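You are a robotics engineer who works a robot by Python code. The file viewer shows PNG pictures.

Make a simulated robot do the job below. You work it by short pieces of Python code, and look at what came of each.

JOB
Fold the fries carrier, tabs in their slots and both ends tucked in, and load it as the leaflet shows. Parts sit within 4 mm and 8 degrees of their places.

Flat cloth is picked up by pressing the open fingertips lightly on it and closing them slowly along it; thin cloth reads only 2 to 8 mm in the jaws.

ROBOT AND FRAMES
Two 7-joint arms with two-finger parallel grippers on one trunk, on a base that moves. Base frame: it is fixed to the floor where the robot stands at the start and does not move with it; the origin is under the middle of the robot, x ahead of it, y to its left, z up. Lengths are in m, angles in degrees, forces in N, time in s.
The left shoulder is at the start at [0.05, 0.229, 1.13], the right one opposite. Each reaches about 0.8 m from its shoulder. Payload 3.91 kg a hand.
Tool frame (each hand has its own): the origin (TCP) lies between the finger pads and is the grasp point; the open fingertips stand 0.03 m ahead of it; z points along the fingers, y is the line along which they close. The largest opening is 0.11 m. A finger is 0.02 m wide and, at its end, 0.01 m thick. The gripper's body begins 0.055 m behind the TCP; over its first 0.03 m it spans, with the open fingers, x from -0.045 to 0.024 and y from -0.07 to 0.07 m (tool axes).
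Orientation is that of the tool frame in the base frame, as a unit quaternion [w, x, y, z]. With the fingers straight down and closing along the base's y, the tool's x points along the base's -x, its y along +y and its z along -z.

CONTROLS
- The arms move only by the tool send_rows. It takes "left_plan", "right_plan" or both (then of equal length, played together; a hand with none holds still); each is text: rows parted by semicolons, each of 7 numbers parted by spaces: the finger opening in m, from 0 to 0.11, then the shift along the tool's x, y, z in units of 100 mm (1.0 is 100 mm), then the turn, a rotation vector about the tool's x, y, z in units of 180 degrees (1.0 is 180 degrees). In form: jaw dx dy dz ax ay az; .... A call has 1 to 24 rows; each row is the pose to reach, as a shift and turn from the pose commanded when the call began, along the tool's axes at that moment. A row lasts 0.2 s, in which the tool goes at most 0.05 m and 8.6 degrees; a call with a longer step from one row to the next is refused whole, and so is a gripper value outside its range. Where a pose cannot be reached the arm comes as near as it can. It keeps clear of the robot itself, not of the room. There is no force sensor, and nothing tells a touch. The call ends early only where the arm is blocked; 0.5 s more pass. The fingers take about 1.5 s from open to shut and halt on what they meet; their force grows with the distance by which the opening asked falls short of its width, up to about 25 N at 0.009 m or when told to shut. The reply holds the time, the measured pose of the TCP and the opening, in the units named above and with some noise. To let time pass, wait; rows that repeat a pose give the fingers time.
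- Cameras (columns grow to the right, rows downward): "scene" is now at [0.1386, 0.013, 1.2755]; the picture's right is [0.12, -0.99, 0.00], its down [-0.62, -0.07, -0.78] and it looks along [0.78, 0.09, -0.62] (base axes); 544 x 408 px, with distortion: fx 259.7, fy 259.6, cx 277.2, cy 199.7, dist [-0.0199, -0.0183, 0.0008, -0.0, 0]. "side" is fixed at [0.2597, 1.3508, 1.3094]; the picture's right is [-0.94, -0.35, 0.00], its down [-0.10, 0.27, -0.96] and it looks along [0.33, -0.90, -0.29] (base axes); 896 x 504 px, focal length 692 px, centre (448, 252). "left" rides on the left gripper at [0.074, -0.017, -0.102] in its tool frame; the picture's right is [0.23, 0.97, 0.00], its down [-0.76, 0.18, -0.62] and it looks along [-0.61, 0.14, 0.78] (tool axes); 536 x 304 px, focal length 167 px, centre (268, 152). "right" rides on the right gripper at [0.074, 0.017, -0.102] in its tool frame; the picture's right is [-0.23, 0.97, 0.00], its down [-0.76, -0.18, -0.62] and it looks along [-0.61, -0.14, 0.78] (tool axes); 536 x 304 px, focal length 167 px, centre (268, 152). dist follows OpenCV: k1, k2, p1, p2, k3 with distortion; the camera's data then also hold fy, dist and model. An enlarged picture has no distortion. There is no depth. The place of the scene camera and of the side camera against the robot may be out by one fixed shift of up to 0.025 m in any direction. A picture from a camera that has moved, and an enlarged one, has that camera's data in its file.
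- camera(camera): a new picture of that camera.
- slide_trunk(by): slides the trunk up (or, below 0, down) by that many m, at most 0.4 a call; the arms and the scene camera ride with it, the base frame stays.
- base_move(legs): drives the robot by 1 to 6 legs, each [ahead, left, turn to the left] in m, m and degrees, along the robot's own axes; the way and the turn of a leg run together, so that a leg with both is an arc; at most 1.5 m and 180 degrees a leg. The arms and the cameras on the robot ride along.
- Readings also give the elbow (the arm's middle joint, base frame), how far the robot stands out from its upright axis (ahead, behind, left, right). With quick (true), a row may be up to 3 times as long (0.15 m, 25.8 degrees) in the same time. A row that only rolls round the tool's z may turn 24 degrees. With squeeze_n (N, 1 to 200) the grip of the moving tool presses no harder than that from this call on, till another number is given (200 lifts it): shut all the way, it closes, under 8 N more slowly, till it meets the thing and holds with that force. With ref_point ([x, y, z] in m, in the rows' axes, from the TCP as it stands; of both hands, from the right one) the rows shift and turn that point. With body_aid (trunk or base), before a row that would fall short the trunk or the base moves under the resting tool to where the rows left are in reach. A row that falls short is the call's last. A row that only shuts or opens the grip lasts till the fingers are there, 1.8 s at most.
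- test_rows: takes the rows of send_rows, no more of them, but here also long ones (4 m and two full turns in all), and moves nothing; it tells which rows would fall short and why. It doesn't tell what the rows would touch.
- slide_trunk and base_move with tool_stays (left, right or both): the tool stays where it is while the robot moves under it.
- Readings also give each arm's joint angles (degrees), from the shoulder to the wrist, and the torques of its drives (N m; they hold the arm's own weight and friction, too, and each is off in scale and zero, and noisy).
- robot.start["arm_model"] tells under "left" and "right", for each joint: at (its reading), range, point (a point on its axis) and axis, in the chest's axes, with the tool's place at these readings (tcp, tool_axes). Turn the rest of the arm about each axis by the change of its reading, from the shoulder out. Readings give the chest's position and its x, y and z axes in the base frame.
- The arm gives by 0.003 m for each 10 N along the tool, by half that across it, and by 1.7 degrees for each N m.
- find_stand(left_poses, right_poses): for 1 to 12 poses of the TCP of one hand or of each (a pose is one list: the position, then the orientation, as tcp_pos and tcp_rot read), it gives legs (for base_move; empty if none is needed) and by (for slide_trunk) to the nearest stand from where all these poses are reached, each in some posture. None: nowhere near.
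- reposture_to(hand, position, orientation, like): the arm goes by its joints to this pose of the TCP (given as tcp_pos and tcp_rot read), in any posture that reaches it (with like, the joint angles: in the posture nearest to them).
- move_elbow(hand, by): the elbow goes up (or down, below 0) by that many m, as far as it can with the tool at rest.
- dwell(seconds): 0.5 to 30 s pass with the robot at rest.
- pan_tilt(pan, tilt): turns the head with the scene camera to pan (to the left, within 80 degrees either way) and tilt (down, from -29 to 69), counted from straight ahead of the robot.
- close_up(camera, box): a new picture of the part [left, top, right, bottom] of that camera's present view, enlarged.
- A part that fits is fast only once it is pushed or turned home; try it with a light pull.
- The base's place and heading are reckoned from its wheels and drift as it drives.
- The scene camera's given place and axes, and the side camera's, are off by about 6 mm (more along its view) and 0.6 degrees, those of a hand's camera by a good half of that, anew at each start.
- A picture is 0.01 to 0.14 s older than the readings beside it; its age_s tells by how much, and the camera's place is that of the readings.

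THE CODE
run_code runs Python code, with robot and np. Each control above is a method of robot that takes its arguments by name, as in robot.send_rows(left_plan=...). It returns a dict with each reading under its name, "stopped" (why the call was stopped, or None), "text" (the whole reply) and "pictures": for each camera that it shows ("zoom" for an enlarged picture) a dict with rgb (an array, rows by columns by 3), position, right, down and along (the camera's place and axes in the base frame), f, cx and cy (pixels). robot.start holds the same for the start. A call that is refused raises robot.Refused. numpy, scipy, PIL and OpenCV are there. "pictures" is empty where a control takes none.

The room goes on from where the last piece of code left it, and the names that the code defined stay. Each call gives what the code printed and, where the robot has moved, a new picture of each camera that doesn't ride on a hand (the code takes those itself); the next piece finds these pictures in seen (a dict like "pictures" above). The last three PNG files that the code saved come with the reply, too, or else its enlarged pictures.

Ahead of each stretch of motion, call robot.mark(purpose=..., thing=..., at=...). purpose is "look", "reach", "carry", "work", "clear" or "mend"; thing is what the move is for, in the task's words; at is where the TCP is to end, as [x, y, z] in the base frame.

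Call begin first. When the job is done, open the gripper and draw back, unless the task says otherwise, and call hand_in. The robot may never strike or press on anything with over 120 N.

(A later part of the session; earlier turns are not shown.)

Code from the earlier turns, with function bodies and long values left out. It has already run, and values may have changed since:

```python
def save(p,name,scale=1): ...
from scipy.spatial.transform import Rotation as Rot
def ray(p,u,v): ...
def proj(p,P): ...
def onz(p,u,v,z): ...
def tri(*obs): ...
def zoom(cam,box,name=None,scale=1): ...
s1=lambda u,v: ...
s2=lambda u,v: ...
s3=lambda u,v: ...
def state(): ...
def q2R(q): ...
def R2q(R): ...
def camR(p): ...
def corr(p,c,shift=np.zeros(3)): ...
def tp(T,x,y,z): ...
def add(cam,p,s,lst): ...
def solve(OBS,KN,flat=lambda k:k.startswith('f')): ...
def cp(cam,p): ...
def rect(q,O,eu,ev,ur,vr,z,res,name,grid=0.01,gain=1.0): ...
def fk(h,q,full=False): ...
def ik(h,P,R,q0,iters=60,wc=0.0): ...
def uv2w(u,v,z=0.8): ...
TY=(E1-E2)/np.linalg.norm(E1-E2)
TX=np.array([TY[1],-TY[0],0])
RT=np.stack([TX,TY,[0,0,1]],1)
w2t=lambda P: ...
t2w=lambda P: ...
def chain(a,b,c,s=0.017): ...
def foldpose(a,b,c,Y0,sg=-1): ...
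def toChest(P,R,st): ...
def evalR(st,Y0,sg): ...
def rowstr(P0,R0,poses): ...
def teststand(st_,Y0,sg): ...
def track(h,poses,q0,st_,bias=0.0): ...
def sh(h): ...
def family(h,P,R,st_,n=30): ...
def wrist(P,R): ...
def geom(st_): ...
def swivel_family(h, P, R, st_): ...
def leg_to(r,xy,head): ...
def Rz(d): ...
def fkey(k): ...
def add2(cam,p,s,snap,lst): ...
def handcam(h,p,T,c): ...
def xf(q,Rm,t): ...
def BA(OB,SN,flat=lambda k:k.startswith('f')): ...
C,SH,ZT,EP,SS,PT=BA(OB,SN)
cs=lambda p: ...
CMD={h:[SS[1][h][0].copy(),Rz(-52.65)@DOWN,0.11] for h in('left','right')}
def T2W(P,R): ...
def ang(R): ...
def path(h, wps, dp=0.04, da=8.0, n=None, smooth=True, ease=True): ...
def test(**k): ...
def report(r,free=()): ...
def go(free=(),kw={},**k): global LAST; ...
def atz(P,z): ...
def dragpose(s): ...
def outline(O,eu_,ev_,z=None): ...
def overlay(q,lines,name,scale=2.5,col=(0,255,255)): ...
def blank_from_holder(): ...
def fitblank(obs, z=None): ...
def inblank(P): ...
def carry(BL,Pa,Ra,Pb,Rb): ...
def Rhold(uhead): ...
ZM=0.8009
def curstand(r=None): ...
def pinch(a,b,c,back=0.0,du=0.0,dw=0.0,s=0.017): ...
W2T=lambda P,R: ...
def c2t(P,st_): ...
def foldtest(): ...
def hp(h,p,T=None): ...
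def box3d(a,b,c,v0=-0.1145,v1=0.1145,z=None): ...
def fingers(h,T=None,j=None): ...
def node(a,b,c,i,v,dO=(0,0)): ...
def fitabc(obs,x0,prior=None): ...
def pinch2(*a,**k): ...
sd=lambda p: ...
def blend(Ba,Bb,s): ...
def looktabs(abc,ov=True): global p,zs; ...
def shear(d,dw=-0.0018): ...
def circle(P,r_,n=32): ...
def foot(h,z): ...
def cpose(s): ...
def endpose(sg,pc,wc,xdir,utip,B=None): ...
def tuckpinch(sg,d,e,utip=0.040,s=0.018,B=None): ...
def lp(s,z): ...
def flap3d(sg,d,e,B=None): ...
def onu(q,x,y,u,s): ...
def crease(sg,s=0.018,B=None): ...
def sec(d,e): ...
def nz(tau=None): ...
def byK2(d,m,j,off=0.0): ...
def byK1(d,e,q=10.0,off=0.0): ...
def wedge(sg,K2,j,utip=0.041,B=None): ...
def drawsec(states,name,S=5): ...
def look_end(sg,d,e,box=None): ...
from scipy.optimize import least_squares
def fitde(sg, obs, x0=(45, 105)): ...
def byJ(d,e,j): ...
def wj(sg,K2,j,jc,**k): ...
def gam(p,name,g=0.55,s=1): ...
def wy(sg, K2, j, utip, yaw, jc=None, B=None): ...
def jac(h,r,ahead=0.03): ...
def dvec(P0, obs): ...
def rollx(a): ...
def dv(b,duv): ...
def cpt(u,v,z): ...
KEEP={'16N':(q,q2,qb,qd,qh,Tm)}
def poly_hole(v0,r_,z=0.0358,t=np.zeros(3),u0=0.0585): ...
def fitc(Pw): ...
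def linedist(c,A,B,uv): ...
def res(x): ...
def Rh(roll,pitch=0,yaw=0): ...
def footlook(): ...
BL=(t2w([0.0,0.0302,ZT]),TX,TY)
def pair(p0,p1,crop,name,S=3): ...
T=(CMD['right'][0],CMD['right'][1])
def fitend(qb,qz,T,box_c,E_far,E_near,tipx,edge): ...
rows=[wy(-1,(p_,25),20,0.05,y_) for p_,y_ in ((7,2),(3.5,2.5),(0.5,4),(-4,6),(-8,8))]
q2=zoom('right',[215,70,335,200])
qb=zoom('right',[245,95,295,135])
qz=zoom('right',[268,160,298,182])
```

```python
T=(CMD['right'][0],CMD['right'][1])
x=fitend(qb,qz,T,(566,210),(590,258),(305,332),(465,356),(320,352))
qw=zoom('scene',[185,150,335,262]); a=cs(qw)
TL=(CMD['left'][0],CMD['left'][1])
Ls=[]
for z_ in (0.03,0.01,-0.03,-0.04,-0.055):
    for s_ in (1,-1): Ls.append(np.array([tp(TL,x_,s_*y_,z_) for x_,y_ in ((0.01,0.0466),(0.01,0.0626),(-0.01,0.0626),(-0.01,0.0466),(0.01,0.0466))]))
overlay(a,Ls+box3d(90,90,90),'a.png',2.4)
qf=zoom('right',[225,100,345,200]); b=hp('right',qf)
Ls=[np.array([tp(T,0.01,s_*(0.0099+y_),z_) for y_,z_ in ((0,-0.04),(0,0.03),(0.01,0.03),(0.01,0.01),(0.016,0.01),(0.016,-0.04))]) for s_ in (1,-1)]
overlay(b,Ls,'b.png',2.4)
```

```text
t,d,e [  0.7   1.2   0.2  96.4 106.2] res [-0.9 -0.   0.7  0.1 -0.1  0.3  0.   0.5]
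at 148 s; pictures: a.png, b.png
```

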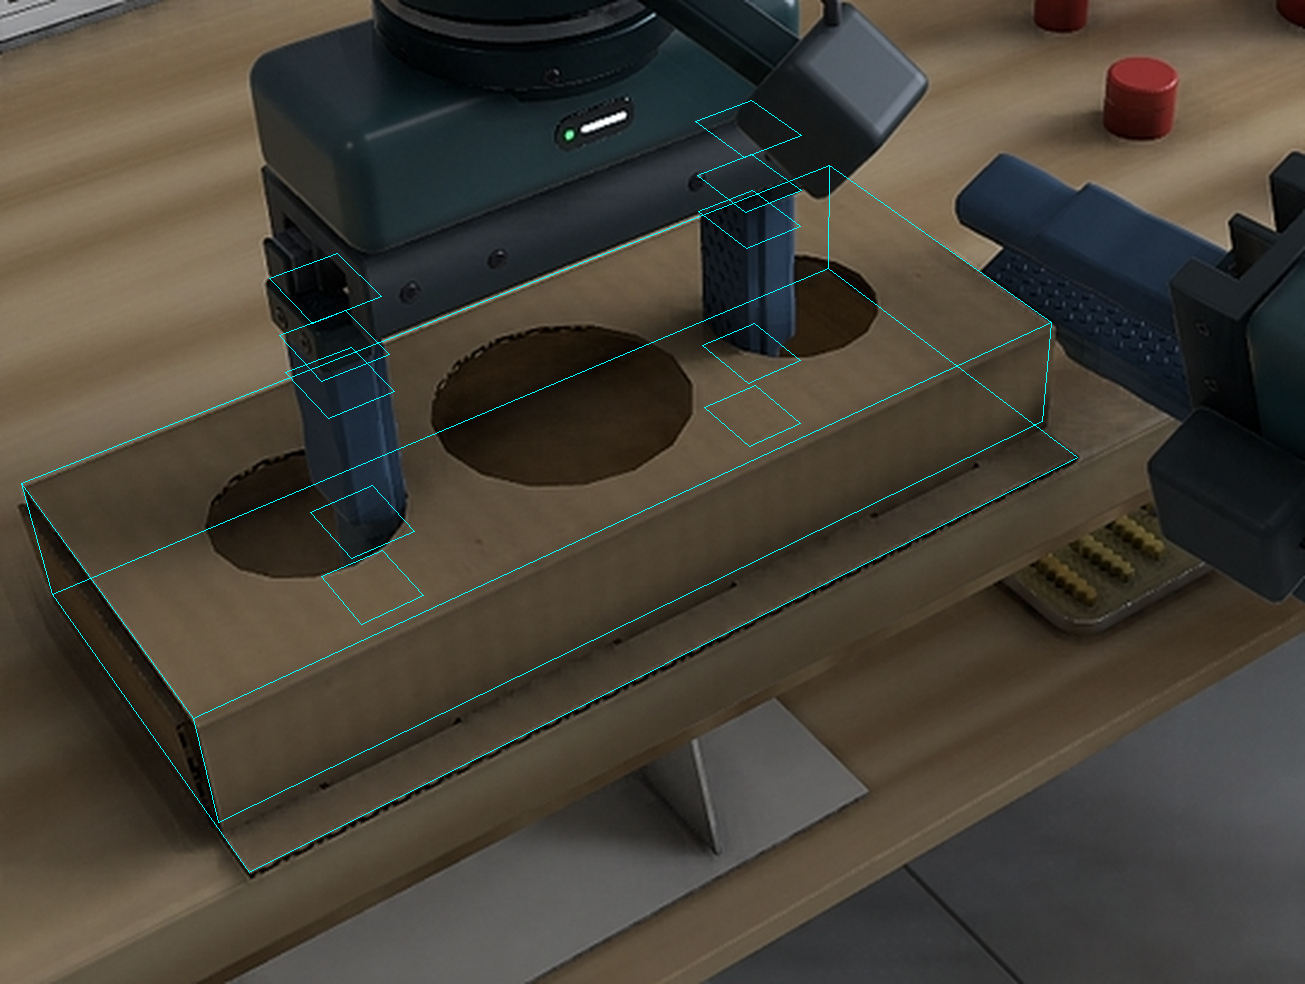

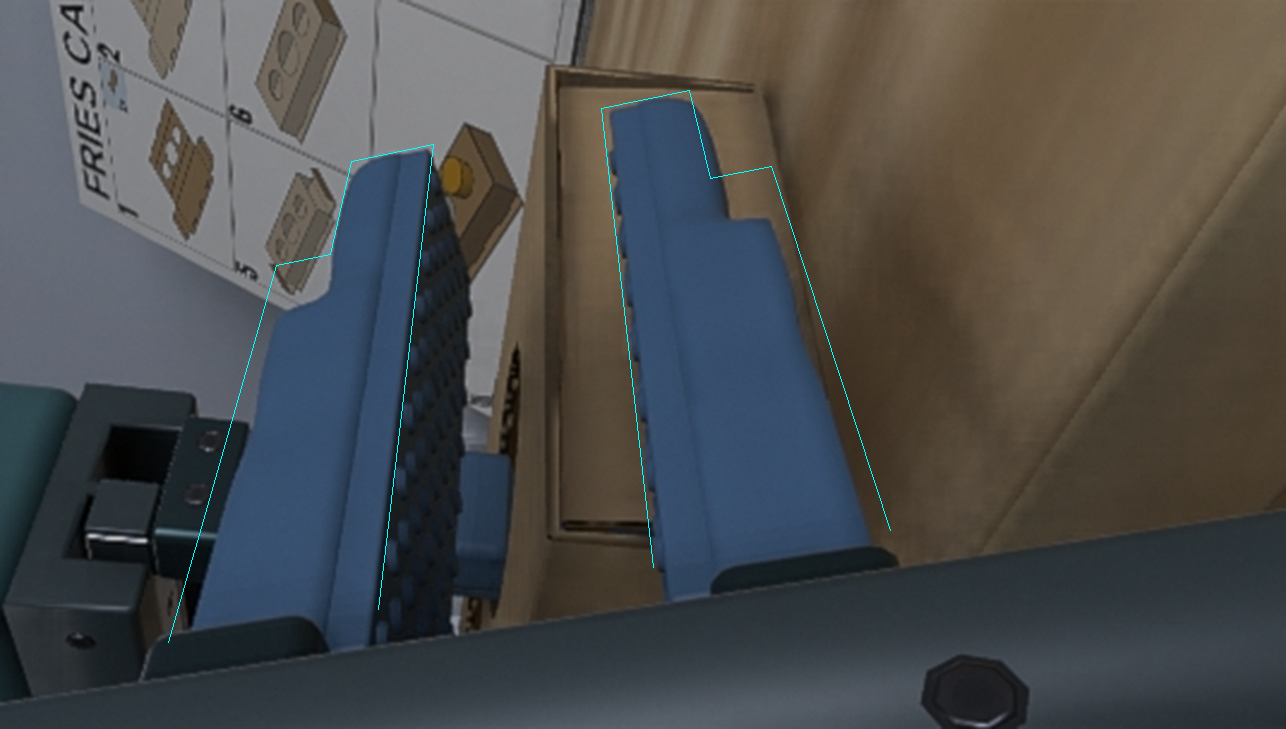

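```python
BL=(t2w([0.0003,0.0302+0.001,ZT]),TX,TY)
def fp(sg,K2,j,utip,yaw=0,tau=70,jc=None,B=None):
    n,zz=nz(tau); K2=np.array(K2,float); c_=(K2+n*j/2-10*zz)/1000
    P,R=endpose(sg,c_[0],c_[1],-zz,utip,B); O,e_u,e_v=B or BL
    piv=atz(O,ZM)+sg*0.1145*e_v-sg*e_v*K2[0]/1000+utip*e_u
    Q=Rz(-sg*yaw); return ((j if jc is None else jc)/1000,piv+Q@(P-piv),Q@R)
P,R=CMD['left'][0].copy(),CMD['left'][1]; tl=w2t(P)
L=[(0.11,t2w([tl[0]+dx,tl[1]+0.0007,z_]),R) for dx,z_ in ((0,0.8355),(0.001,0.8355),(0.005,0.835),(0.006,0.831),(0.006,0.8265),(0.006,0.8225),(0.006,0.8205))]
Rr=[fp(-1,K,j_,u_,y_,t_) for K,j_,u_,y_,t_ in (((-8,25.5),24,0.05,9,71),((-8,26),28,0.049,11,73),((-7.5,27),32,0.048,13.5,75),((-7,28),36,0.047,16,78),((-5.5,28.3),36,0.047,17.5,80),((-3,28.5),36,0.047,18,80),((0,28.5),36,0.047,18,80),((3.5,28.5),36,0.047,18,80),((7,28.5),36,0.047,18,80),((10,28.5),36,0.047,18,80))]
print(test(left=L+[L[-1]]*3,right=Rr))
print(test(right=[fp(-1,(7,28.5),36,0.047,18,80),fp(-1,(7,62),36,0.060,18,80)]))
```

```text
every row is in reach
every row is in reach
at 148 s; pictures: scene, side
```

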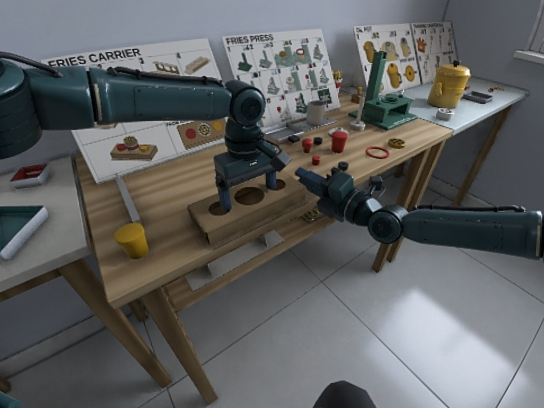

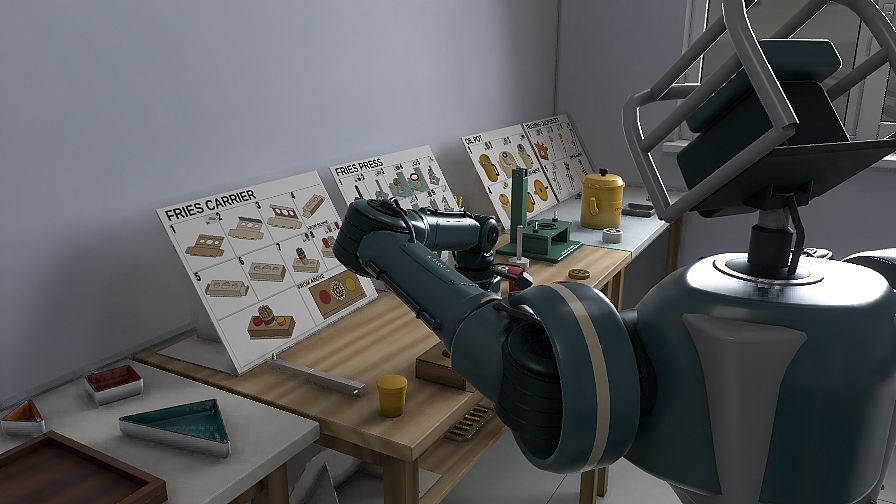

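```python
robot.mark(purpose='mend',thing='over-bent tucks of the fries carrier',at=[float(x) for x in Rr[-2][1]])
r=go(left=L,right=Rr)
q2=zoom('right',[215,70,335,200]); gam(q2,'a.png',0.6,2.5)
qw=zoom('scene',[185,150,335,262]); gam(qw,'b.png',0.7,2)
qs=zoom('side',[410,340,490,400]); gam(qs,'c.png',0.5,1.3)
```

```text
left at [0.064  0.0313 0.8311] err mm [-0.5  0.6 10.6] deg [-0.1  -0.12  0.03] open 0.1098 q [105.8, 24.1, -113.8, 77.4, 108.2, -77.0, 91.4] tq [7.57, -0.58, 0.57, 0.33, 0.08, 0.94, 0.07]
right at [ 0.0209 -0.0894  0.849 ] err mm [ 0.  -0.4  0.1] deg [-0.37  0.05 -0.41] open 0.036 q [86.8, 27.8, -115.8, 82.8, 78.9, 27.6, -89.8] tq [15.53, -0.74, 7.01, 1.97, -0.16, 1.06, -0.06]
t 150.3 chest [0.1646, 0.6619, 1.0121] stopped None ["left joints allow a turn about the tool's z of: [260.0, -90.0]", "right joints allow a turn about the tool's z of: [260.0, -190.0]"]
at 150 s; pictures: scene, side, a.png, b.png, c.png
```

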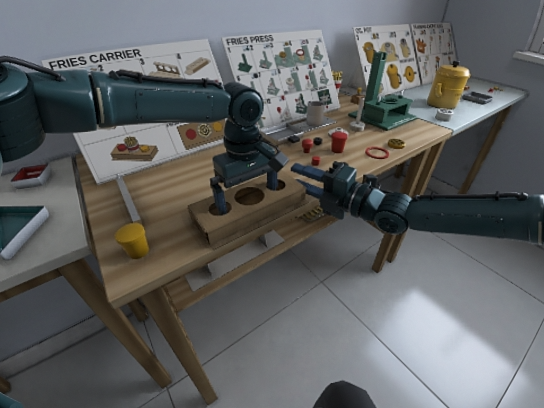

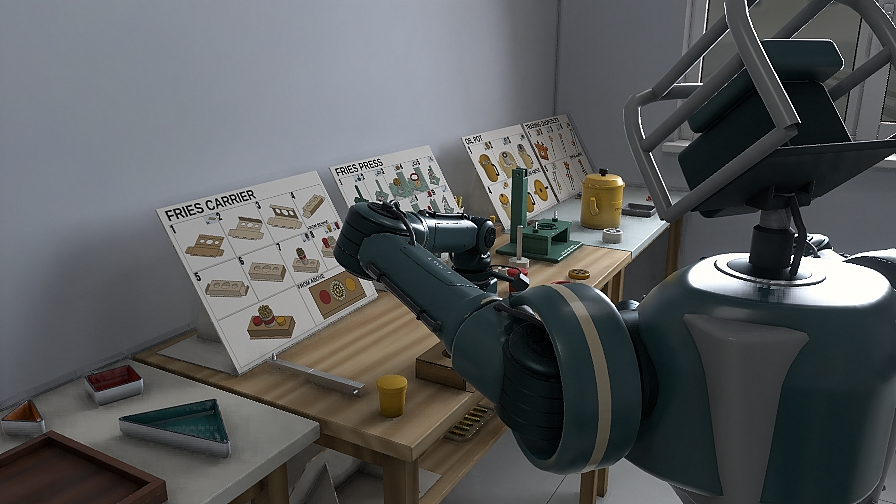

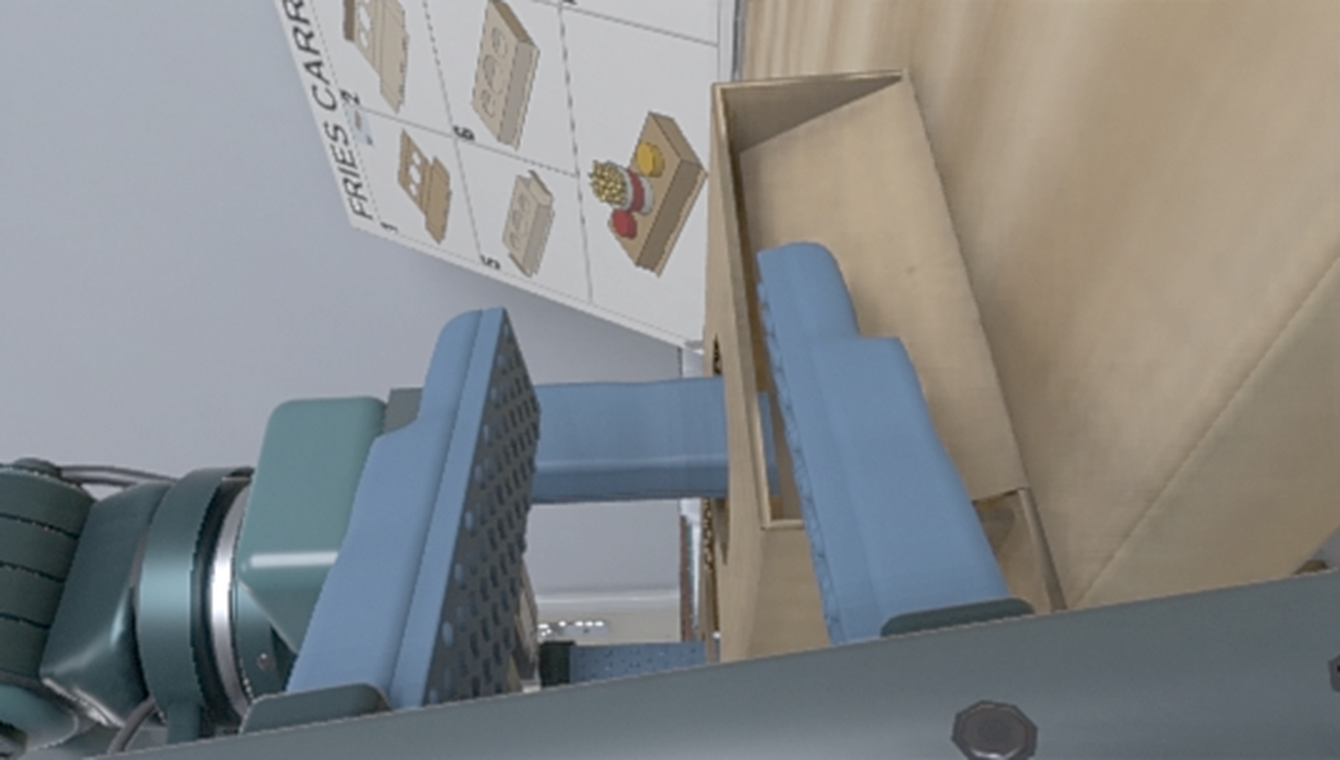

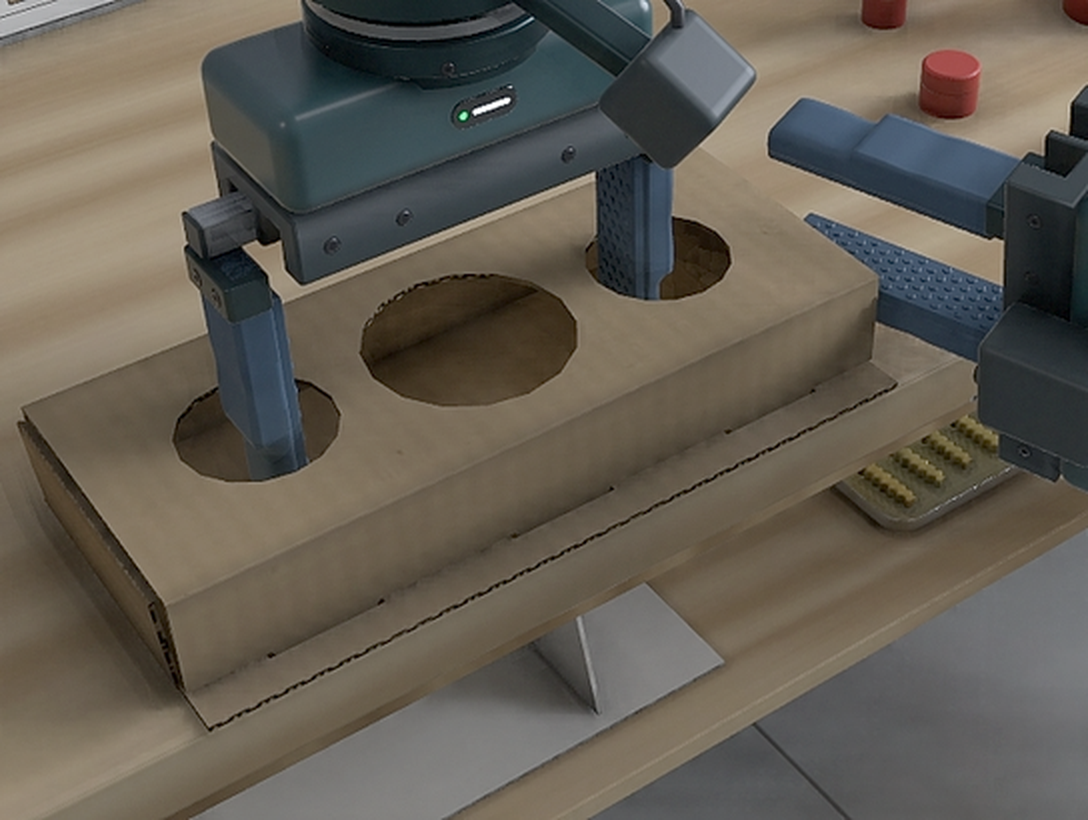

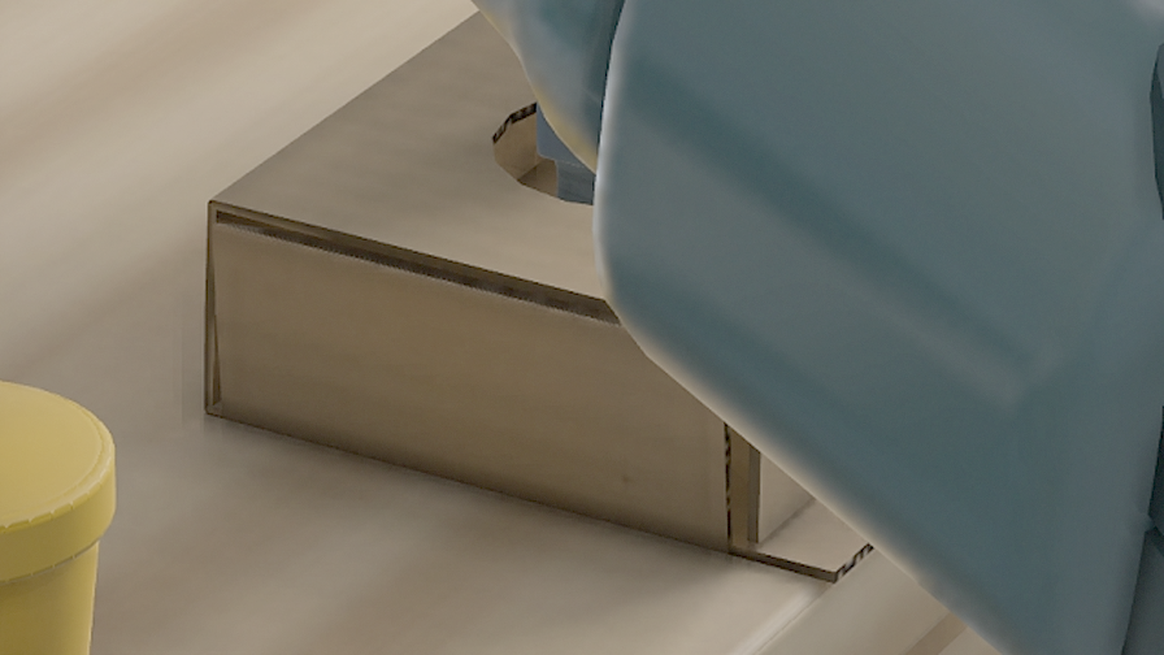

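```python
P,R=CMD['left'][0].copy(),CMD['left'][1]
Rr=[fp(-1,K,36,u_,18,80) for K,u_ in (((9.5,31),0.047),((9,34),0.047),((9,37),0.0475),((9,40),0.048),((9,42.5),0.0485))]
r=go(left=[(0.11,atz(P,0.8185),R)],right=Rr)
def look3(rb=[215,70,335,200]):
    global q2,qw,qs
    q2=zoom('right',rb); gam(q2,'a.png',0.6,2.5)
    qw=zoom('scene',[175,140,335,260]); gam(qw,'b.png',0.7,2)
    qs=zoom('side',[400,325,500,400]); gam(qs,'c.png',0.5,1.3)
look3()
```

```text
left at [0.064  0.0313 0.8311] err mm [-0.5  0.6 12.6] deg [-0.1  -0.24  0.03] open 0.1098 q [105.7, 24.1, -113.7, 77.4, 108.1, -77.0, 91.4] tq [4.84, -1.36, -0.52, 0.06, 0.04, 0.96, 0.01]
right at [ 0.0221 -0.0887  0.8621] err mm [-0.3  1.3 -0.8] deg [-0.2   0.06 -0.11] open 0.036 q [88.5, 28.2, -115.7, 83.4, 78.1, 26.8, -87.8] tq [15.75, -1.4, 6.97, 1.53, -0.25, 1.11, -0.03]
t 151.5 chest [0.1645, 0.6621, 1.0121] stopped None ["left joints allow a turn about the tool's z of: [260.0, -90.0]", "right joints allow a turn about the tool's z of: [260.0, -190.0]"]
at 152 s; pictures: scene, side, a.png, b.png, c.png
```

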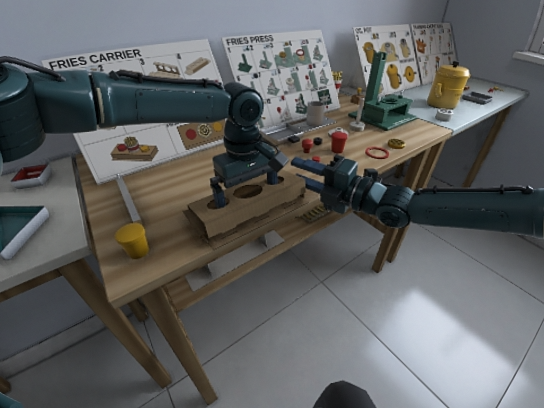

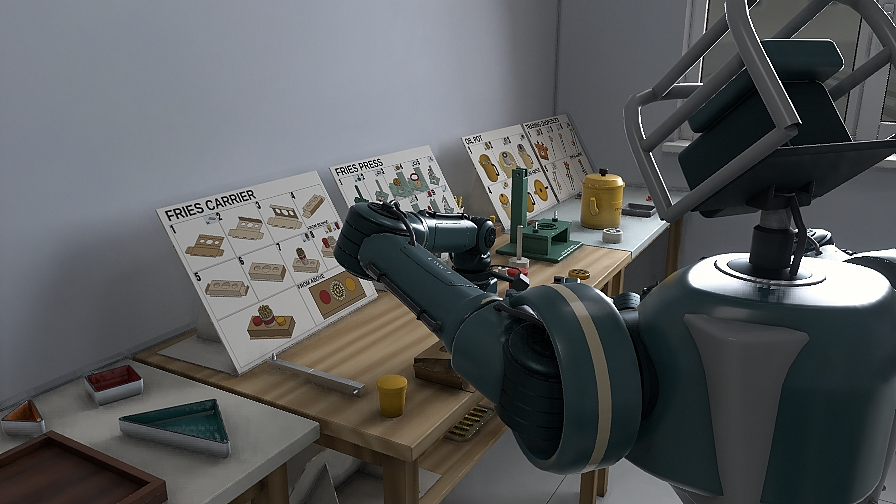

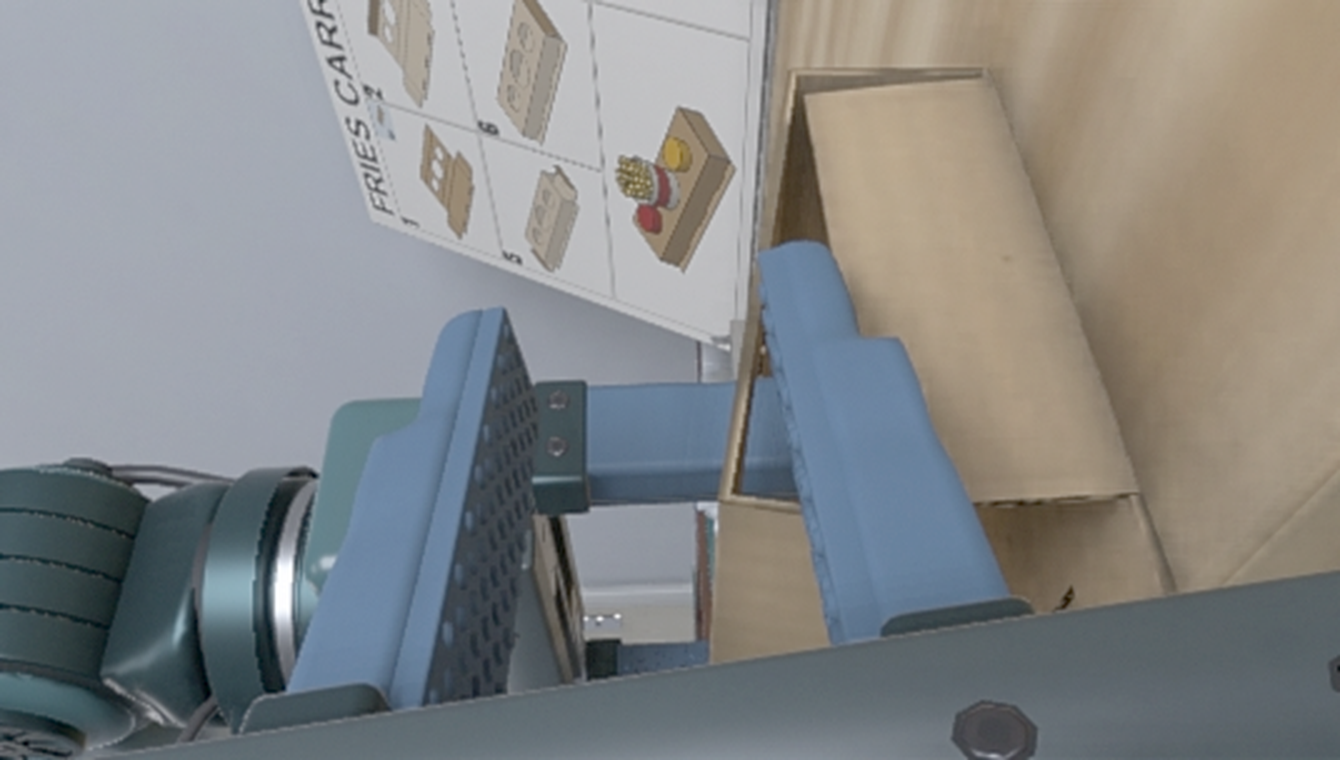

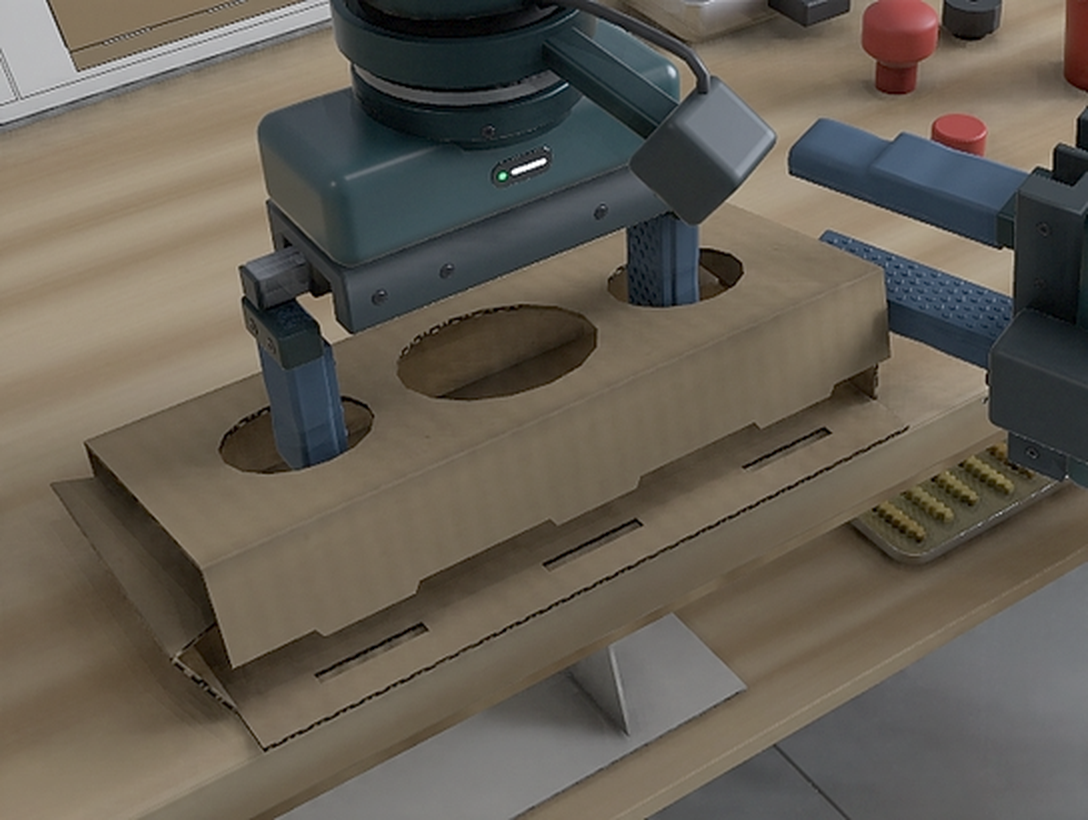

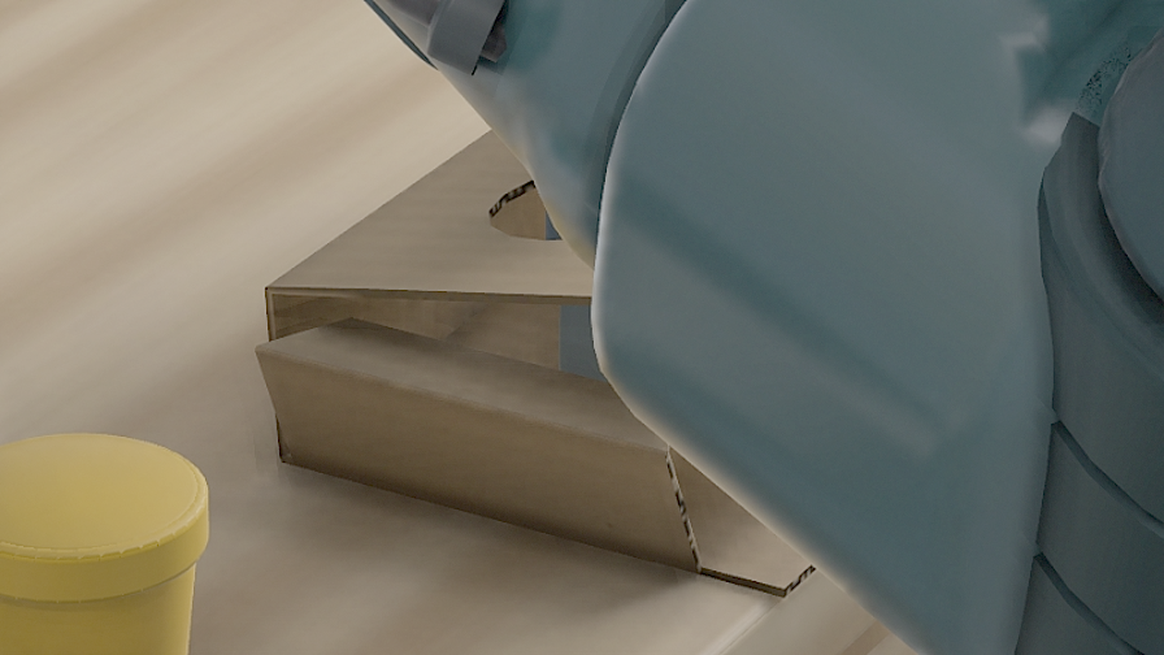

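```python
a=cs(qw); c=sd(qs)
print('strip',w2t(onz(a,265/2,749/2,0.8012)),w2t(onz(a,908/2,428/2,0.8012)))
def fitL(obs,sg=1,x0=(65,110)):
    def res(x):
        F=flap3d(sg,x[0],x[1])[0]+RT@np.array([x[2],x[3],0])/1000
        return np.concatenate([(proj(c_,F[[i]])[0]-np.array(uv))*w for c_,i,uv,w in obs]+[0.7*x[2:4]])
    s=least_squares(res,[*x0,0,0]); *_,E_,T_=sec(*s.x[:2]); print('d,e,t',s.x.round(1),'E',E_.round(1),'tip',T_.round(1),'res',s.fun.round(1)); return s.x
fitL([(a,4,(53/2,484/2),1),(a,1,(175/2,659/2),1),(a,0,(237/2,708/2),1),(c,4,(258/1.3,347/1.3),.5),(c,3,(352/1.3,320/1.3),.5),(c,1,(669/1.3,450/1.3),.5),(c,0,(699/1.3,570/1.3),.5)])
def fitlid(obs,x0=(90,80,90)):
    # obs: (cam, vertex 2..4, sign of v, uv, weight)
    def res(x):
        Bx=box3d(*x); return np.concatenate([(proj(c_,Bx[0 if s_<0 else 1][[i]])[0]-np.array(uv))*w for c_,i,s_,uv,w in obs])
    s=least_squares(res,x0); V=box3d(*s.x)[1]; print('a,b,c',s.x.round(1),'verts',[(round(inblank(p)[0],1),round((p[2]-ZM)*1000,1)) for p in V[2:]],'res',s.fun.round(1)); return s.x
fitlid([(a,2,1,(86/2,443/2),1),(a,3,1,(203/2,567/2),1),(a,4,1,(232/2,668/2),1),(a,3,-1,(881/2,267/2),1),(a,4,-1,(889/2,357/2),1),(c,2,1,(268/1.3,290/1.3),.5)])
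b=hp('right',q2); 
fitL([(b,4,(805/2.5,96/2.5),1),(b,5,(985/2.5,81/2.5),1),(b,0,(1133/2.5,496/2.5),1)],-1,(97,107))
```

```text
strip [-0.001   0.145   0.8012] [-0.0014 -0.0827  0.8012]
d,e,t [ 66.1 117.4  -0.9  -0.8] E [-12.8  28.8] tip [ 7.2 27.6] res [-0.4 -1.5 -0.2 -0.5  0.7  1.6 -1.4 -1.   0.3  0.  -0.2  1.   0.9 -0.  -0.6 -0.6]
a,b,c [89.1 79.8 88.4] verts [(np.float64(106.2), np.float64(34.0)), (np.float64(16.7), np.float64(52.7)), (np.float64(9.8), np.float64(22.5))] res [-1.8  0.3 -1.6  0.9 -0.6 -0.2  1.   0.4  0.9 -0.7  0.1 -0.4]
d,e,t [ 91.7 251.5   1.8   0.7] E [ 1.  31.5] tip [-18.2  25.7] res [ 0.6  0.   0.7  0.2  0.2 -0.1  1.3  0.5]
at 152 s; pictures: none, as the robot has not moved
```

```python
P,R=CMD['left'][0].copy(),CMD['left'][1]
Rr=[fp(-1,K,36,u_,18,80) for K,u_ in (((8.5,46),0.0497),((8.5,51),0.052),((8.5,56),0.0547),((8.5,59.5),0.057),((8.5,61.5),0.0585))]
L=[(0.11,atz(P,z_),R) for z_ in (0.821,0.824,0.826,0.8275,0.828)]
r=go(left=L,right=Rr)
r=go(left=[(0.0,atz(P,0.828),R)],kw=dict(squeeze_n=20))
look3([215,60,345,200])
```

```text
left at [0.0667 0.0302 0.833 ] err mm [ 2.2 -0.5  5. ] deg [-0.02  0.23  0.38] open 0.1098 q [105.8, 24.5, -113.4, 77.5, 108.2, -77.2, 91.6] tq [13.61, -0.41, 4.66, 0.12, 0.43, 0.22, -0.14]
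right at [ 0.0319 -0.0896  0.8802] err mm [-0.5  0.9 -1.7] deg [-0.14  0.51  0.14] open 0.0366 q [90.5, 27.4, -115.0, 83.0, 77.7, 24.8, -85.4] tq [18.68, -0.39, 9.23, 0.8, 0.13, 1.65, -0.15]
t 153.0 chest [0.1651, 0.6616, 1.0104] stopped None ["left joints allow a turn about the tool's z of: [260.0, -90.0]", "right joints allow a turn about the tool's z of: [260.0, -200.0]"]
left at [0.0672 0.0304 0.8328] err mm [ 2.7 -0.3  4.8] deg [-0.02  0.23  0.38] open 0.0973 q [105.7, 24.4, -113.4, 77.3, 108.2, -77.3, 91.6] tq [13.22, -1.58, 5.15, -0.06, 0.4, 0.39, -0.33]
right at [ 0.0326 -0.0896  0.8805] err mm [ 0.2  0.9 -1.4] deg [-0.12  0.22  0.11] open 0.0365 q [90.5, 27.4, -114.9, 83.0, 77.8, 24.9, -85.5] tq [18.17, -0.75, 8.89, 0.33, 0.02, 1.68, -0.1]
t 154.1 chest [0.1651, 0.6617, 1.0105] stopped None ["left joints allow a turn about the tool's z of: [260.0, -90.0]"]
at 154 s; pictures: scene, side, a.png, b.png, c.png
```

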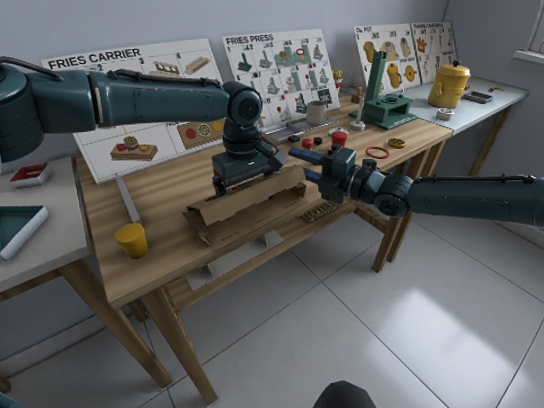

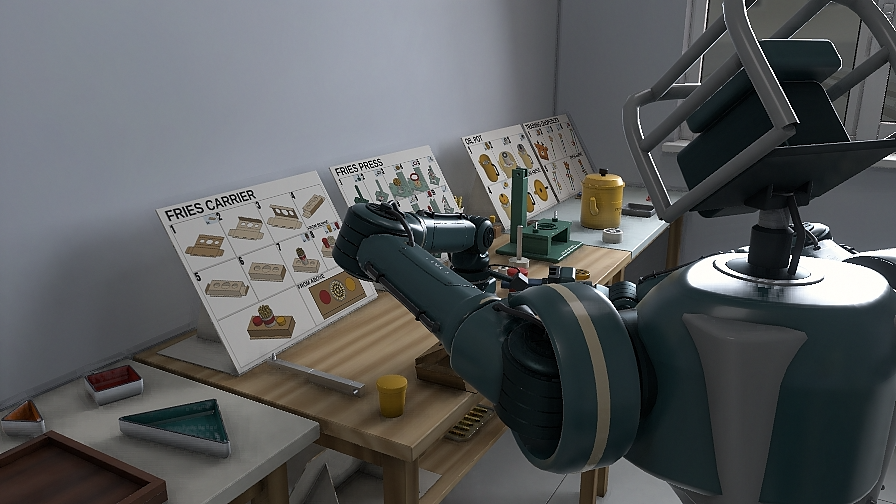

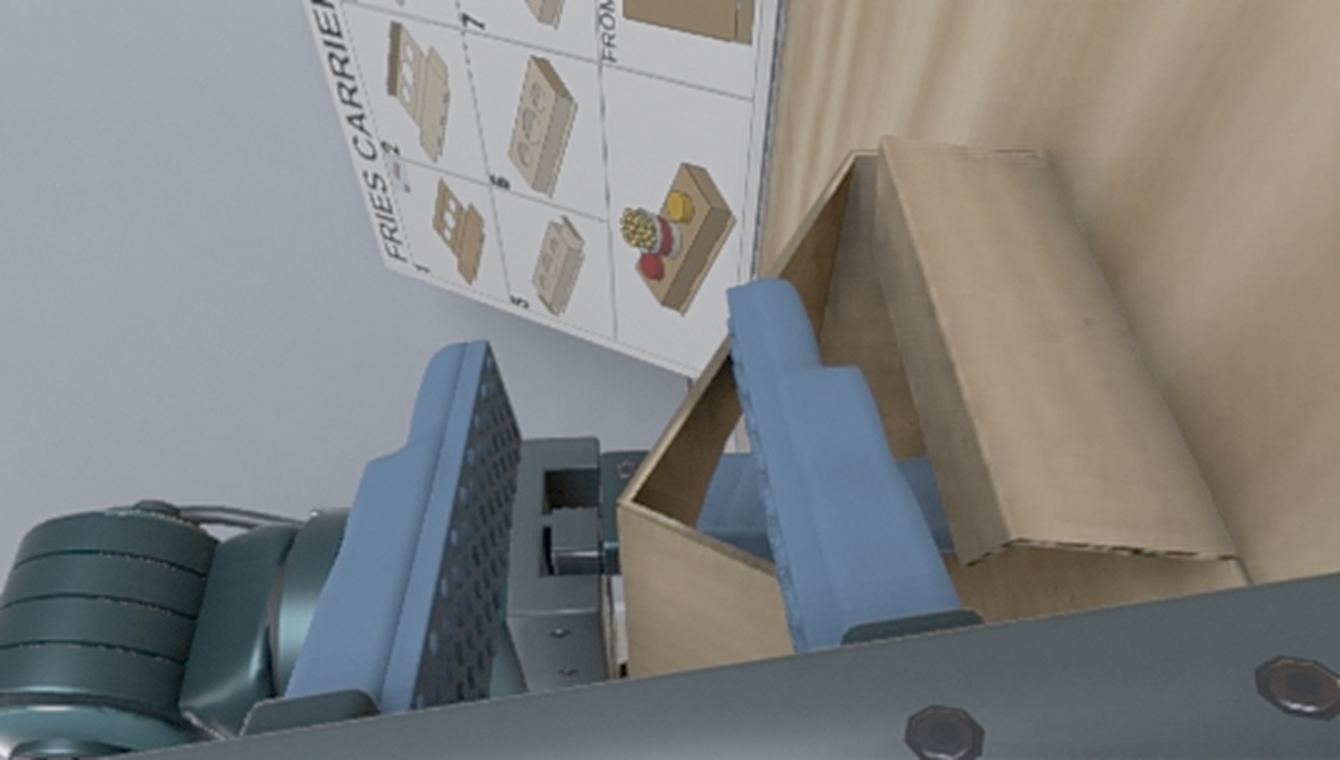

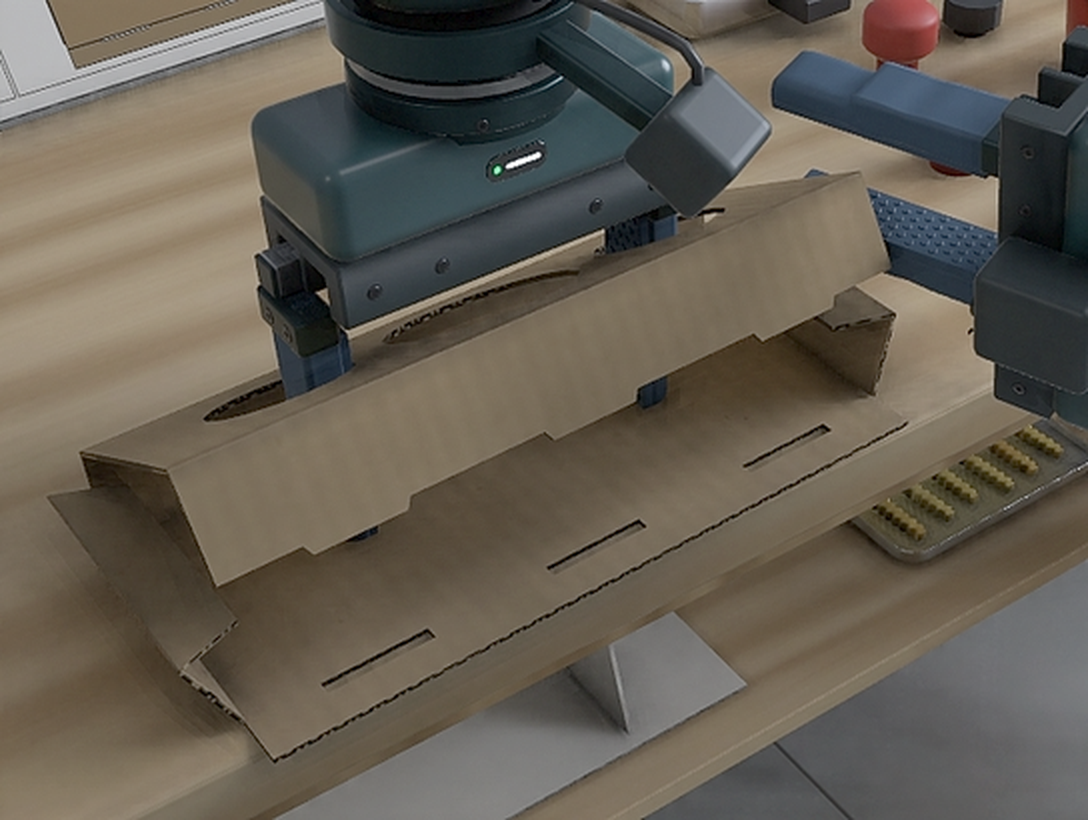

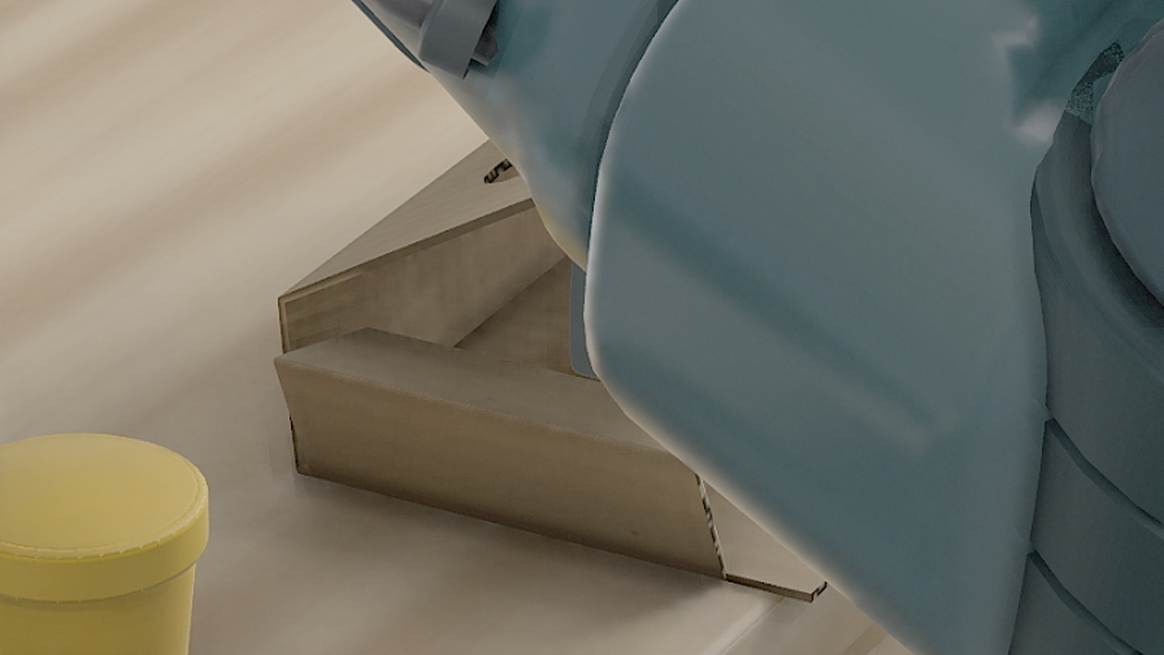

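```python
a=cs(qw); c=sd(qs); b=hp('right',q2)
def setBL(X,Y,yaw):
    Q=Rz(yaw); return (t2w([X,Y,ZT]),Q@TX,Q@TY)
def model(x):
    global BL
    B0=BL; BL=setBL(x[0]/1000,x[1]/1000,x[2]); O,e_u,e_v=BL
    M={'L':flap3d(1,x[3],x[4])[0],'R':flap3d(-1,x[5],x[6])[0]}; Bx=box3d(*x[7:10]); M['bR'],M['bL']=Bx[0],Bx[1]; BL=B0; return M
def fitall(obs,x0,prior=(0.05,0.05,0.05,0.02,0.02,0.02,0.02,0.05,0.05,0.05)):
    x0=np.array(x0,float)
    def res(x):
        M=model(x); return np.concatenate([(proj(c_,M[k][[i]])[0]-np.array(uv)/s_)*w for c_,s_,w,l in obs for k,i,uv in l]+[(x-x0)*prior])
    s=least_squares(res,x0); print('XYyaw',s.x[:3].round(2),'L',s.x[3:5].round(1),'R',s.x[5:7].round(1),'abc',s.x[7:].round(1)); print('res',s.fun[:-10].round(1)); return s.x
XS=fitall([(a,2,1,[('bL',0,(274,762)),('bR',0,(906,424)),('L',0,(243,721)),('L',1,(183,672)),('L',2,(235,623)),('L',4,(50,497)),('R',0,(875,394)),('R',1,(894,315)),('R',2,(831,329)),('bL',2,(81,455)),('bL',3,(167,470)),('bL',4,(218,586)),('bR',3,(861,172)),('bR',4,(890,270))]),
 (c,1.3,0.5,[('L',4,(276,360)),('L',3,(367,329)),('L',0,(723,577)),('bL',0,(812,598)),('bL',2,(281,299))]),
 (b,2.5,0.4,[('R',4,(885,139)),('R',1,(1014,543)),('R',2,(969,565)),('R',0,(1236,558)),('bR',3,(626,502)),('bR',2,(853,153))])],
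 (-2,31,1,66,117,85,107,89,63,86))
M=model(XS); BL=setBL(XS[0]/1000,XS[1]/1000,XS[2])
print([(round(inblank(p)[0],1),round((p[2]-ZM)*1000,1)) for p in M['bL'][2:]])
```

```text
XYyaw [-1.77 29.72  1.97] L [ 65.5 116.8] R [ 77.3 106.9] abc [88.9 64.8 84.9]
res [ 0.4 -0.9 -0.1 -2.   1.4  1.  -0.7  0.1  1.7 -0.9 -1.5 -0.7 -1.6  0.9 -0.2 -1.1 -0.3 -0.9 -1.1 -0.8  1.3  1.1 -0.1  0.1 -0.7 -0.4 -0.2 -2.1 -1.8
 -0.6  0.3  0.4  1.5 -0.2 -1.1 -0.4 -0.2 -0.1  0.8  0.5  1.8  1.2  1.   1.6  2.   1.8  0.3  1.6  1.1  0.9]
[(np.float64(108.3), np.float64(33.9)), (np.float64(29.3), np.float64(80.0)), (np.float64(13.2), np.float64(53.6))]
at 154 s; pictures: none, as the robot has not moved
```

```python
def lp(sg,At,j,gam_,utip,jc=None,B=None):
    g=np.radians(gam_); m=np.array([np.sin(g),np.cos(g)]); n=np.array([np.cos(g),-np.sin(g)])
    c_=(np.array(At,float)-10*m-n*j/2)/1000
    return ((j if jc is None else jc)/1000,*endpose(sg,c_[0],c_[1],-m,utip,B))
def AtF(d,e,xp=13.0):
    # top corner of the inner finger's pad for flap angle d and tuck angle e
    e_=np.radians(e); h=31.5+(xp*np.cos(e_)-0.8)/np.sin(e_); g=np.radians(d-90)
    return xp*np.array([np.cos(g),-np.sin(g)])+h*np.array([np.sin(g),np.cos(g)])
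print(AtF(105,53))
P0_,R0_=CMD['right'][0],CMD['right'][1]
w1=(0.036,P0_-0.005*TY+[0,0,-0.004]-0.002*TX,R0_)
w2=(0.034,P0_-0.016*TY+[0,0,-0.006]-0.016*TX,Rz(-4)@R0_)
jE,PE,RE=lp(-1,(4.5,25),14,0,0.006)
def slerp(R0,R1,s): return R0@Rot.from_rotvec(Rot.from_matrix(R0.T@R1).as_rotvec()*s).as_matrix()
rows=[w1,w2]; t2_=w2t(w2[1]); tE=w2t(PE); N=13
print(ang(w2[2].T@RE),t2_,tE)
for i in range(1,N+1):
    s=i/N; k=0.5-0.5*np.cos(np.pi*np.clip((i-1)/(N-2),0,1))
    X=np.interp(i,[0,1,2,3,4,N-3,N],[t2_[0],-0.002,-0.018,-0.028,-0.032,-0.032,tE[0]])
    rows.append((float(np.interp(i,[0,4,4.1,8,8.1],[0.034,0.034,0.024,0.024,0.014])),t2w([X,t2_[1]+(tE[1]-t2_[1])*k,t2_[2]+(tE[2]-t2_[2])*k]),slerp(w2[2],RE,s)))
for j,P,R in rows: print(j,np.round(w2t(P),4),np.round(RT.T@R[:,0],2),np.round(RT.T@R[:,2],2))
print(test(right=rows+[lp(-1,(4.5,25),14,0,0.045),lp(-1,AtF(105,50),14,15,0.045)]))
```

```text
[22.986  35.5568]
100.5283834978346 [ 0.0163 -0.1065  0.8759] [-0.0217 -0.088   0.8159]
0.036 [ 0.0303 -0.0955  0.8779] [ 0.3  -0.94  0.17] [0.95 0.31 0.  ]
0.034 [ 0.0163 -0.1065  0.8759] [ 0.24 -0.96  0.17] [0.97 0.24 0.  ]
0.034 [-0.002  -0.1065  0.8759] [ 0.23 -0.97  0.04] [0.97 0.23 0.01]
0.034 [-0.018  -0.1061  0.8746] [ 0.22 -0.97 -0.09] [0.98 0.22 0.02]
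0.034 [-0.028  -0.105   0.8711] [ 0.2  -0.95 -0.23] [0.98 0.2  0.03]
0.034 [-0.032  -0.1033  0.8655] [ 0.19 -0.92 -0.35] [0.98 0.18 0.04]
0.024 [-0.032  -0.1011  0.8583] [ 0.17 -0.86 -0.48] [0.99 0.17 0.05]
0.024 [-0.032  -0.0986  0.8501] [ 0.15 -0.79 -0.59] [0.99 0.15 0.05]
0.024 [-0.032  -0.0959  0.8416] [ 0.13 -0.71 -0.69] [0.99 0.13 0.05]
0.024 [-0.032  -0.0934  0.8334] [ 0.11 -0.61 -0.78] [0.99 0.11 0.05]
0.014 [-0.032  -0.0912  0.8262] [ 0.08 -0.51 -0.86] [0.99 0.09 0.04]
0.014 [-0.032  -0.0895  0.8207] [ 0.06 -0.39 -0.92] [1.   0.08 0.03]
0.014 [-0.0286 -0.0884  0.8171] [ 0.04 -0.26 -0.96] [1.   0.06 0.02]
0.014 [-0.0252 -0.088   0.8159] [ 0.02 -0.13 -0.99] [1.   0.05 0.01]
0.014 [-0.0217 -0.088   0.8159] [ 0. -0. -1.] [1.   0.03 0.  ]
every row is in reach
at 154 s; pictures: scene, side
```

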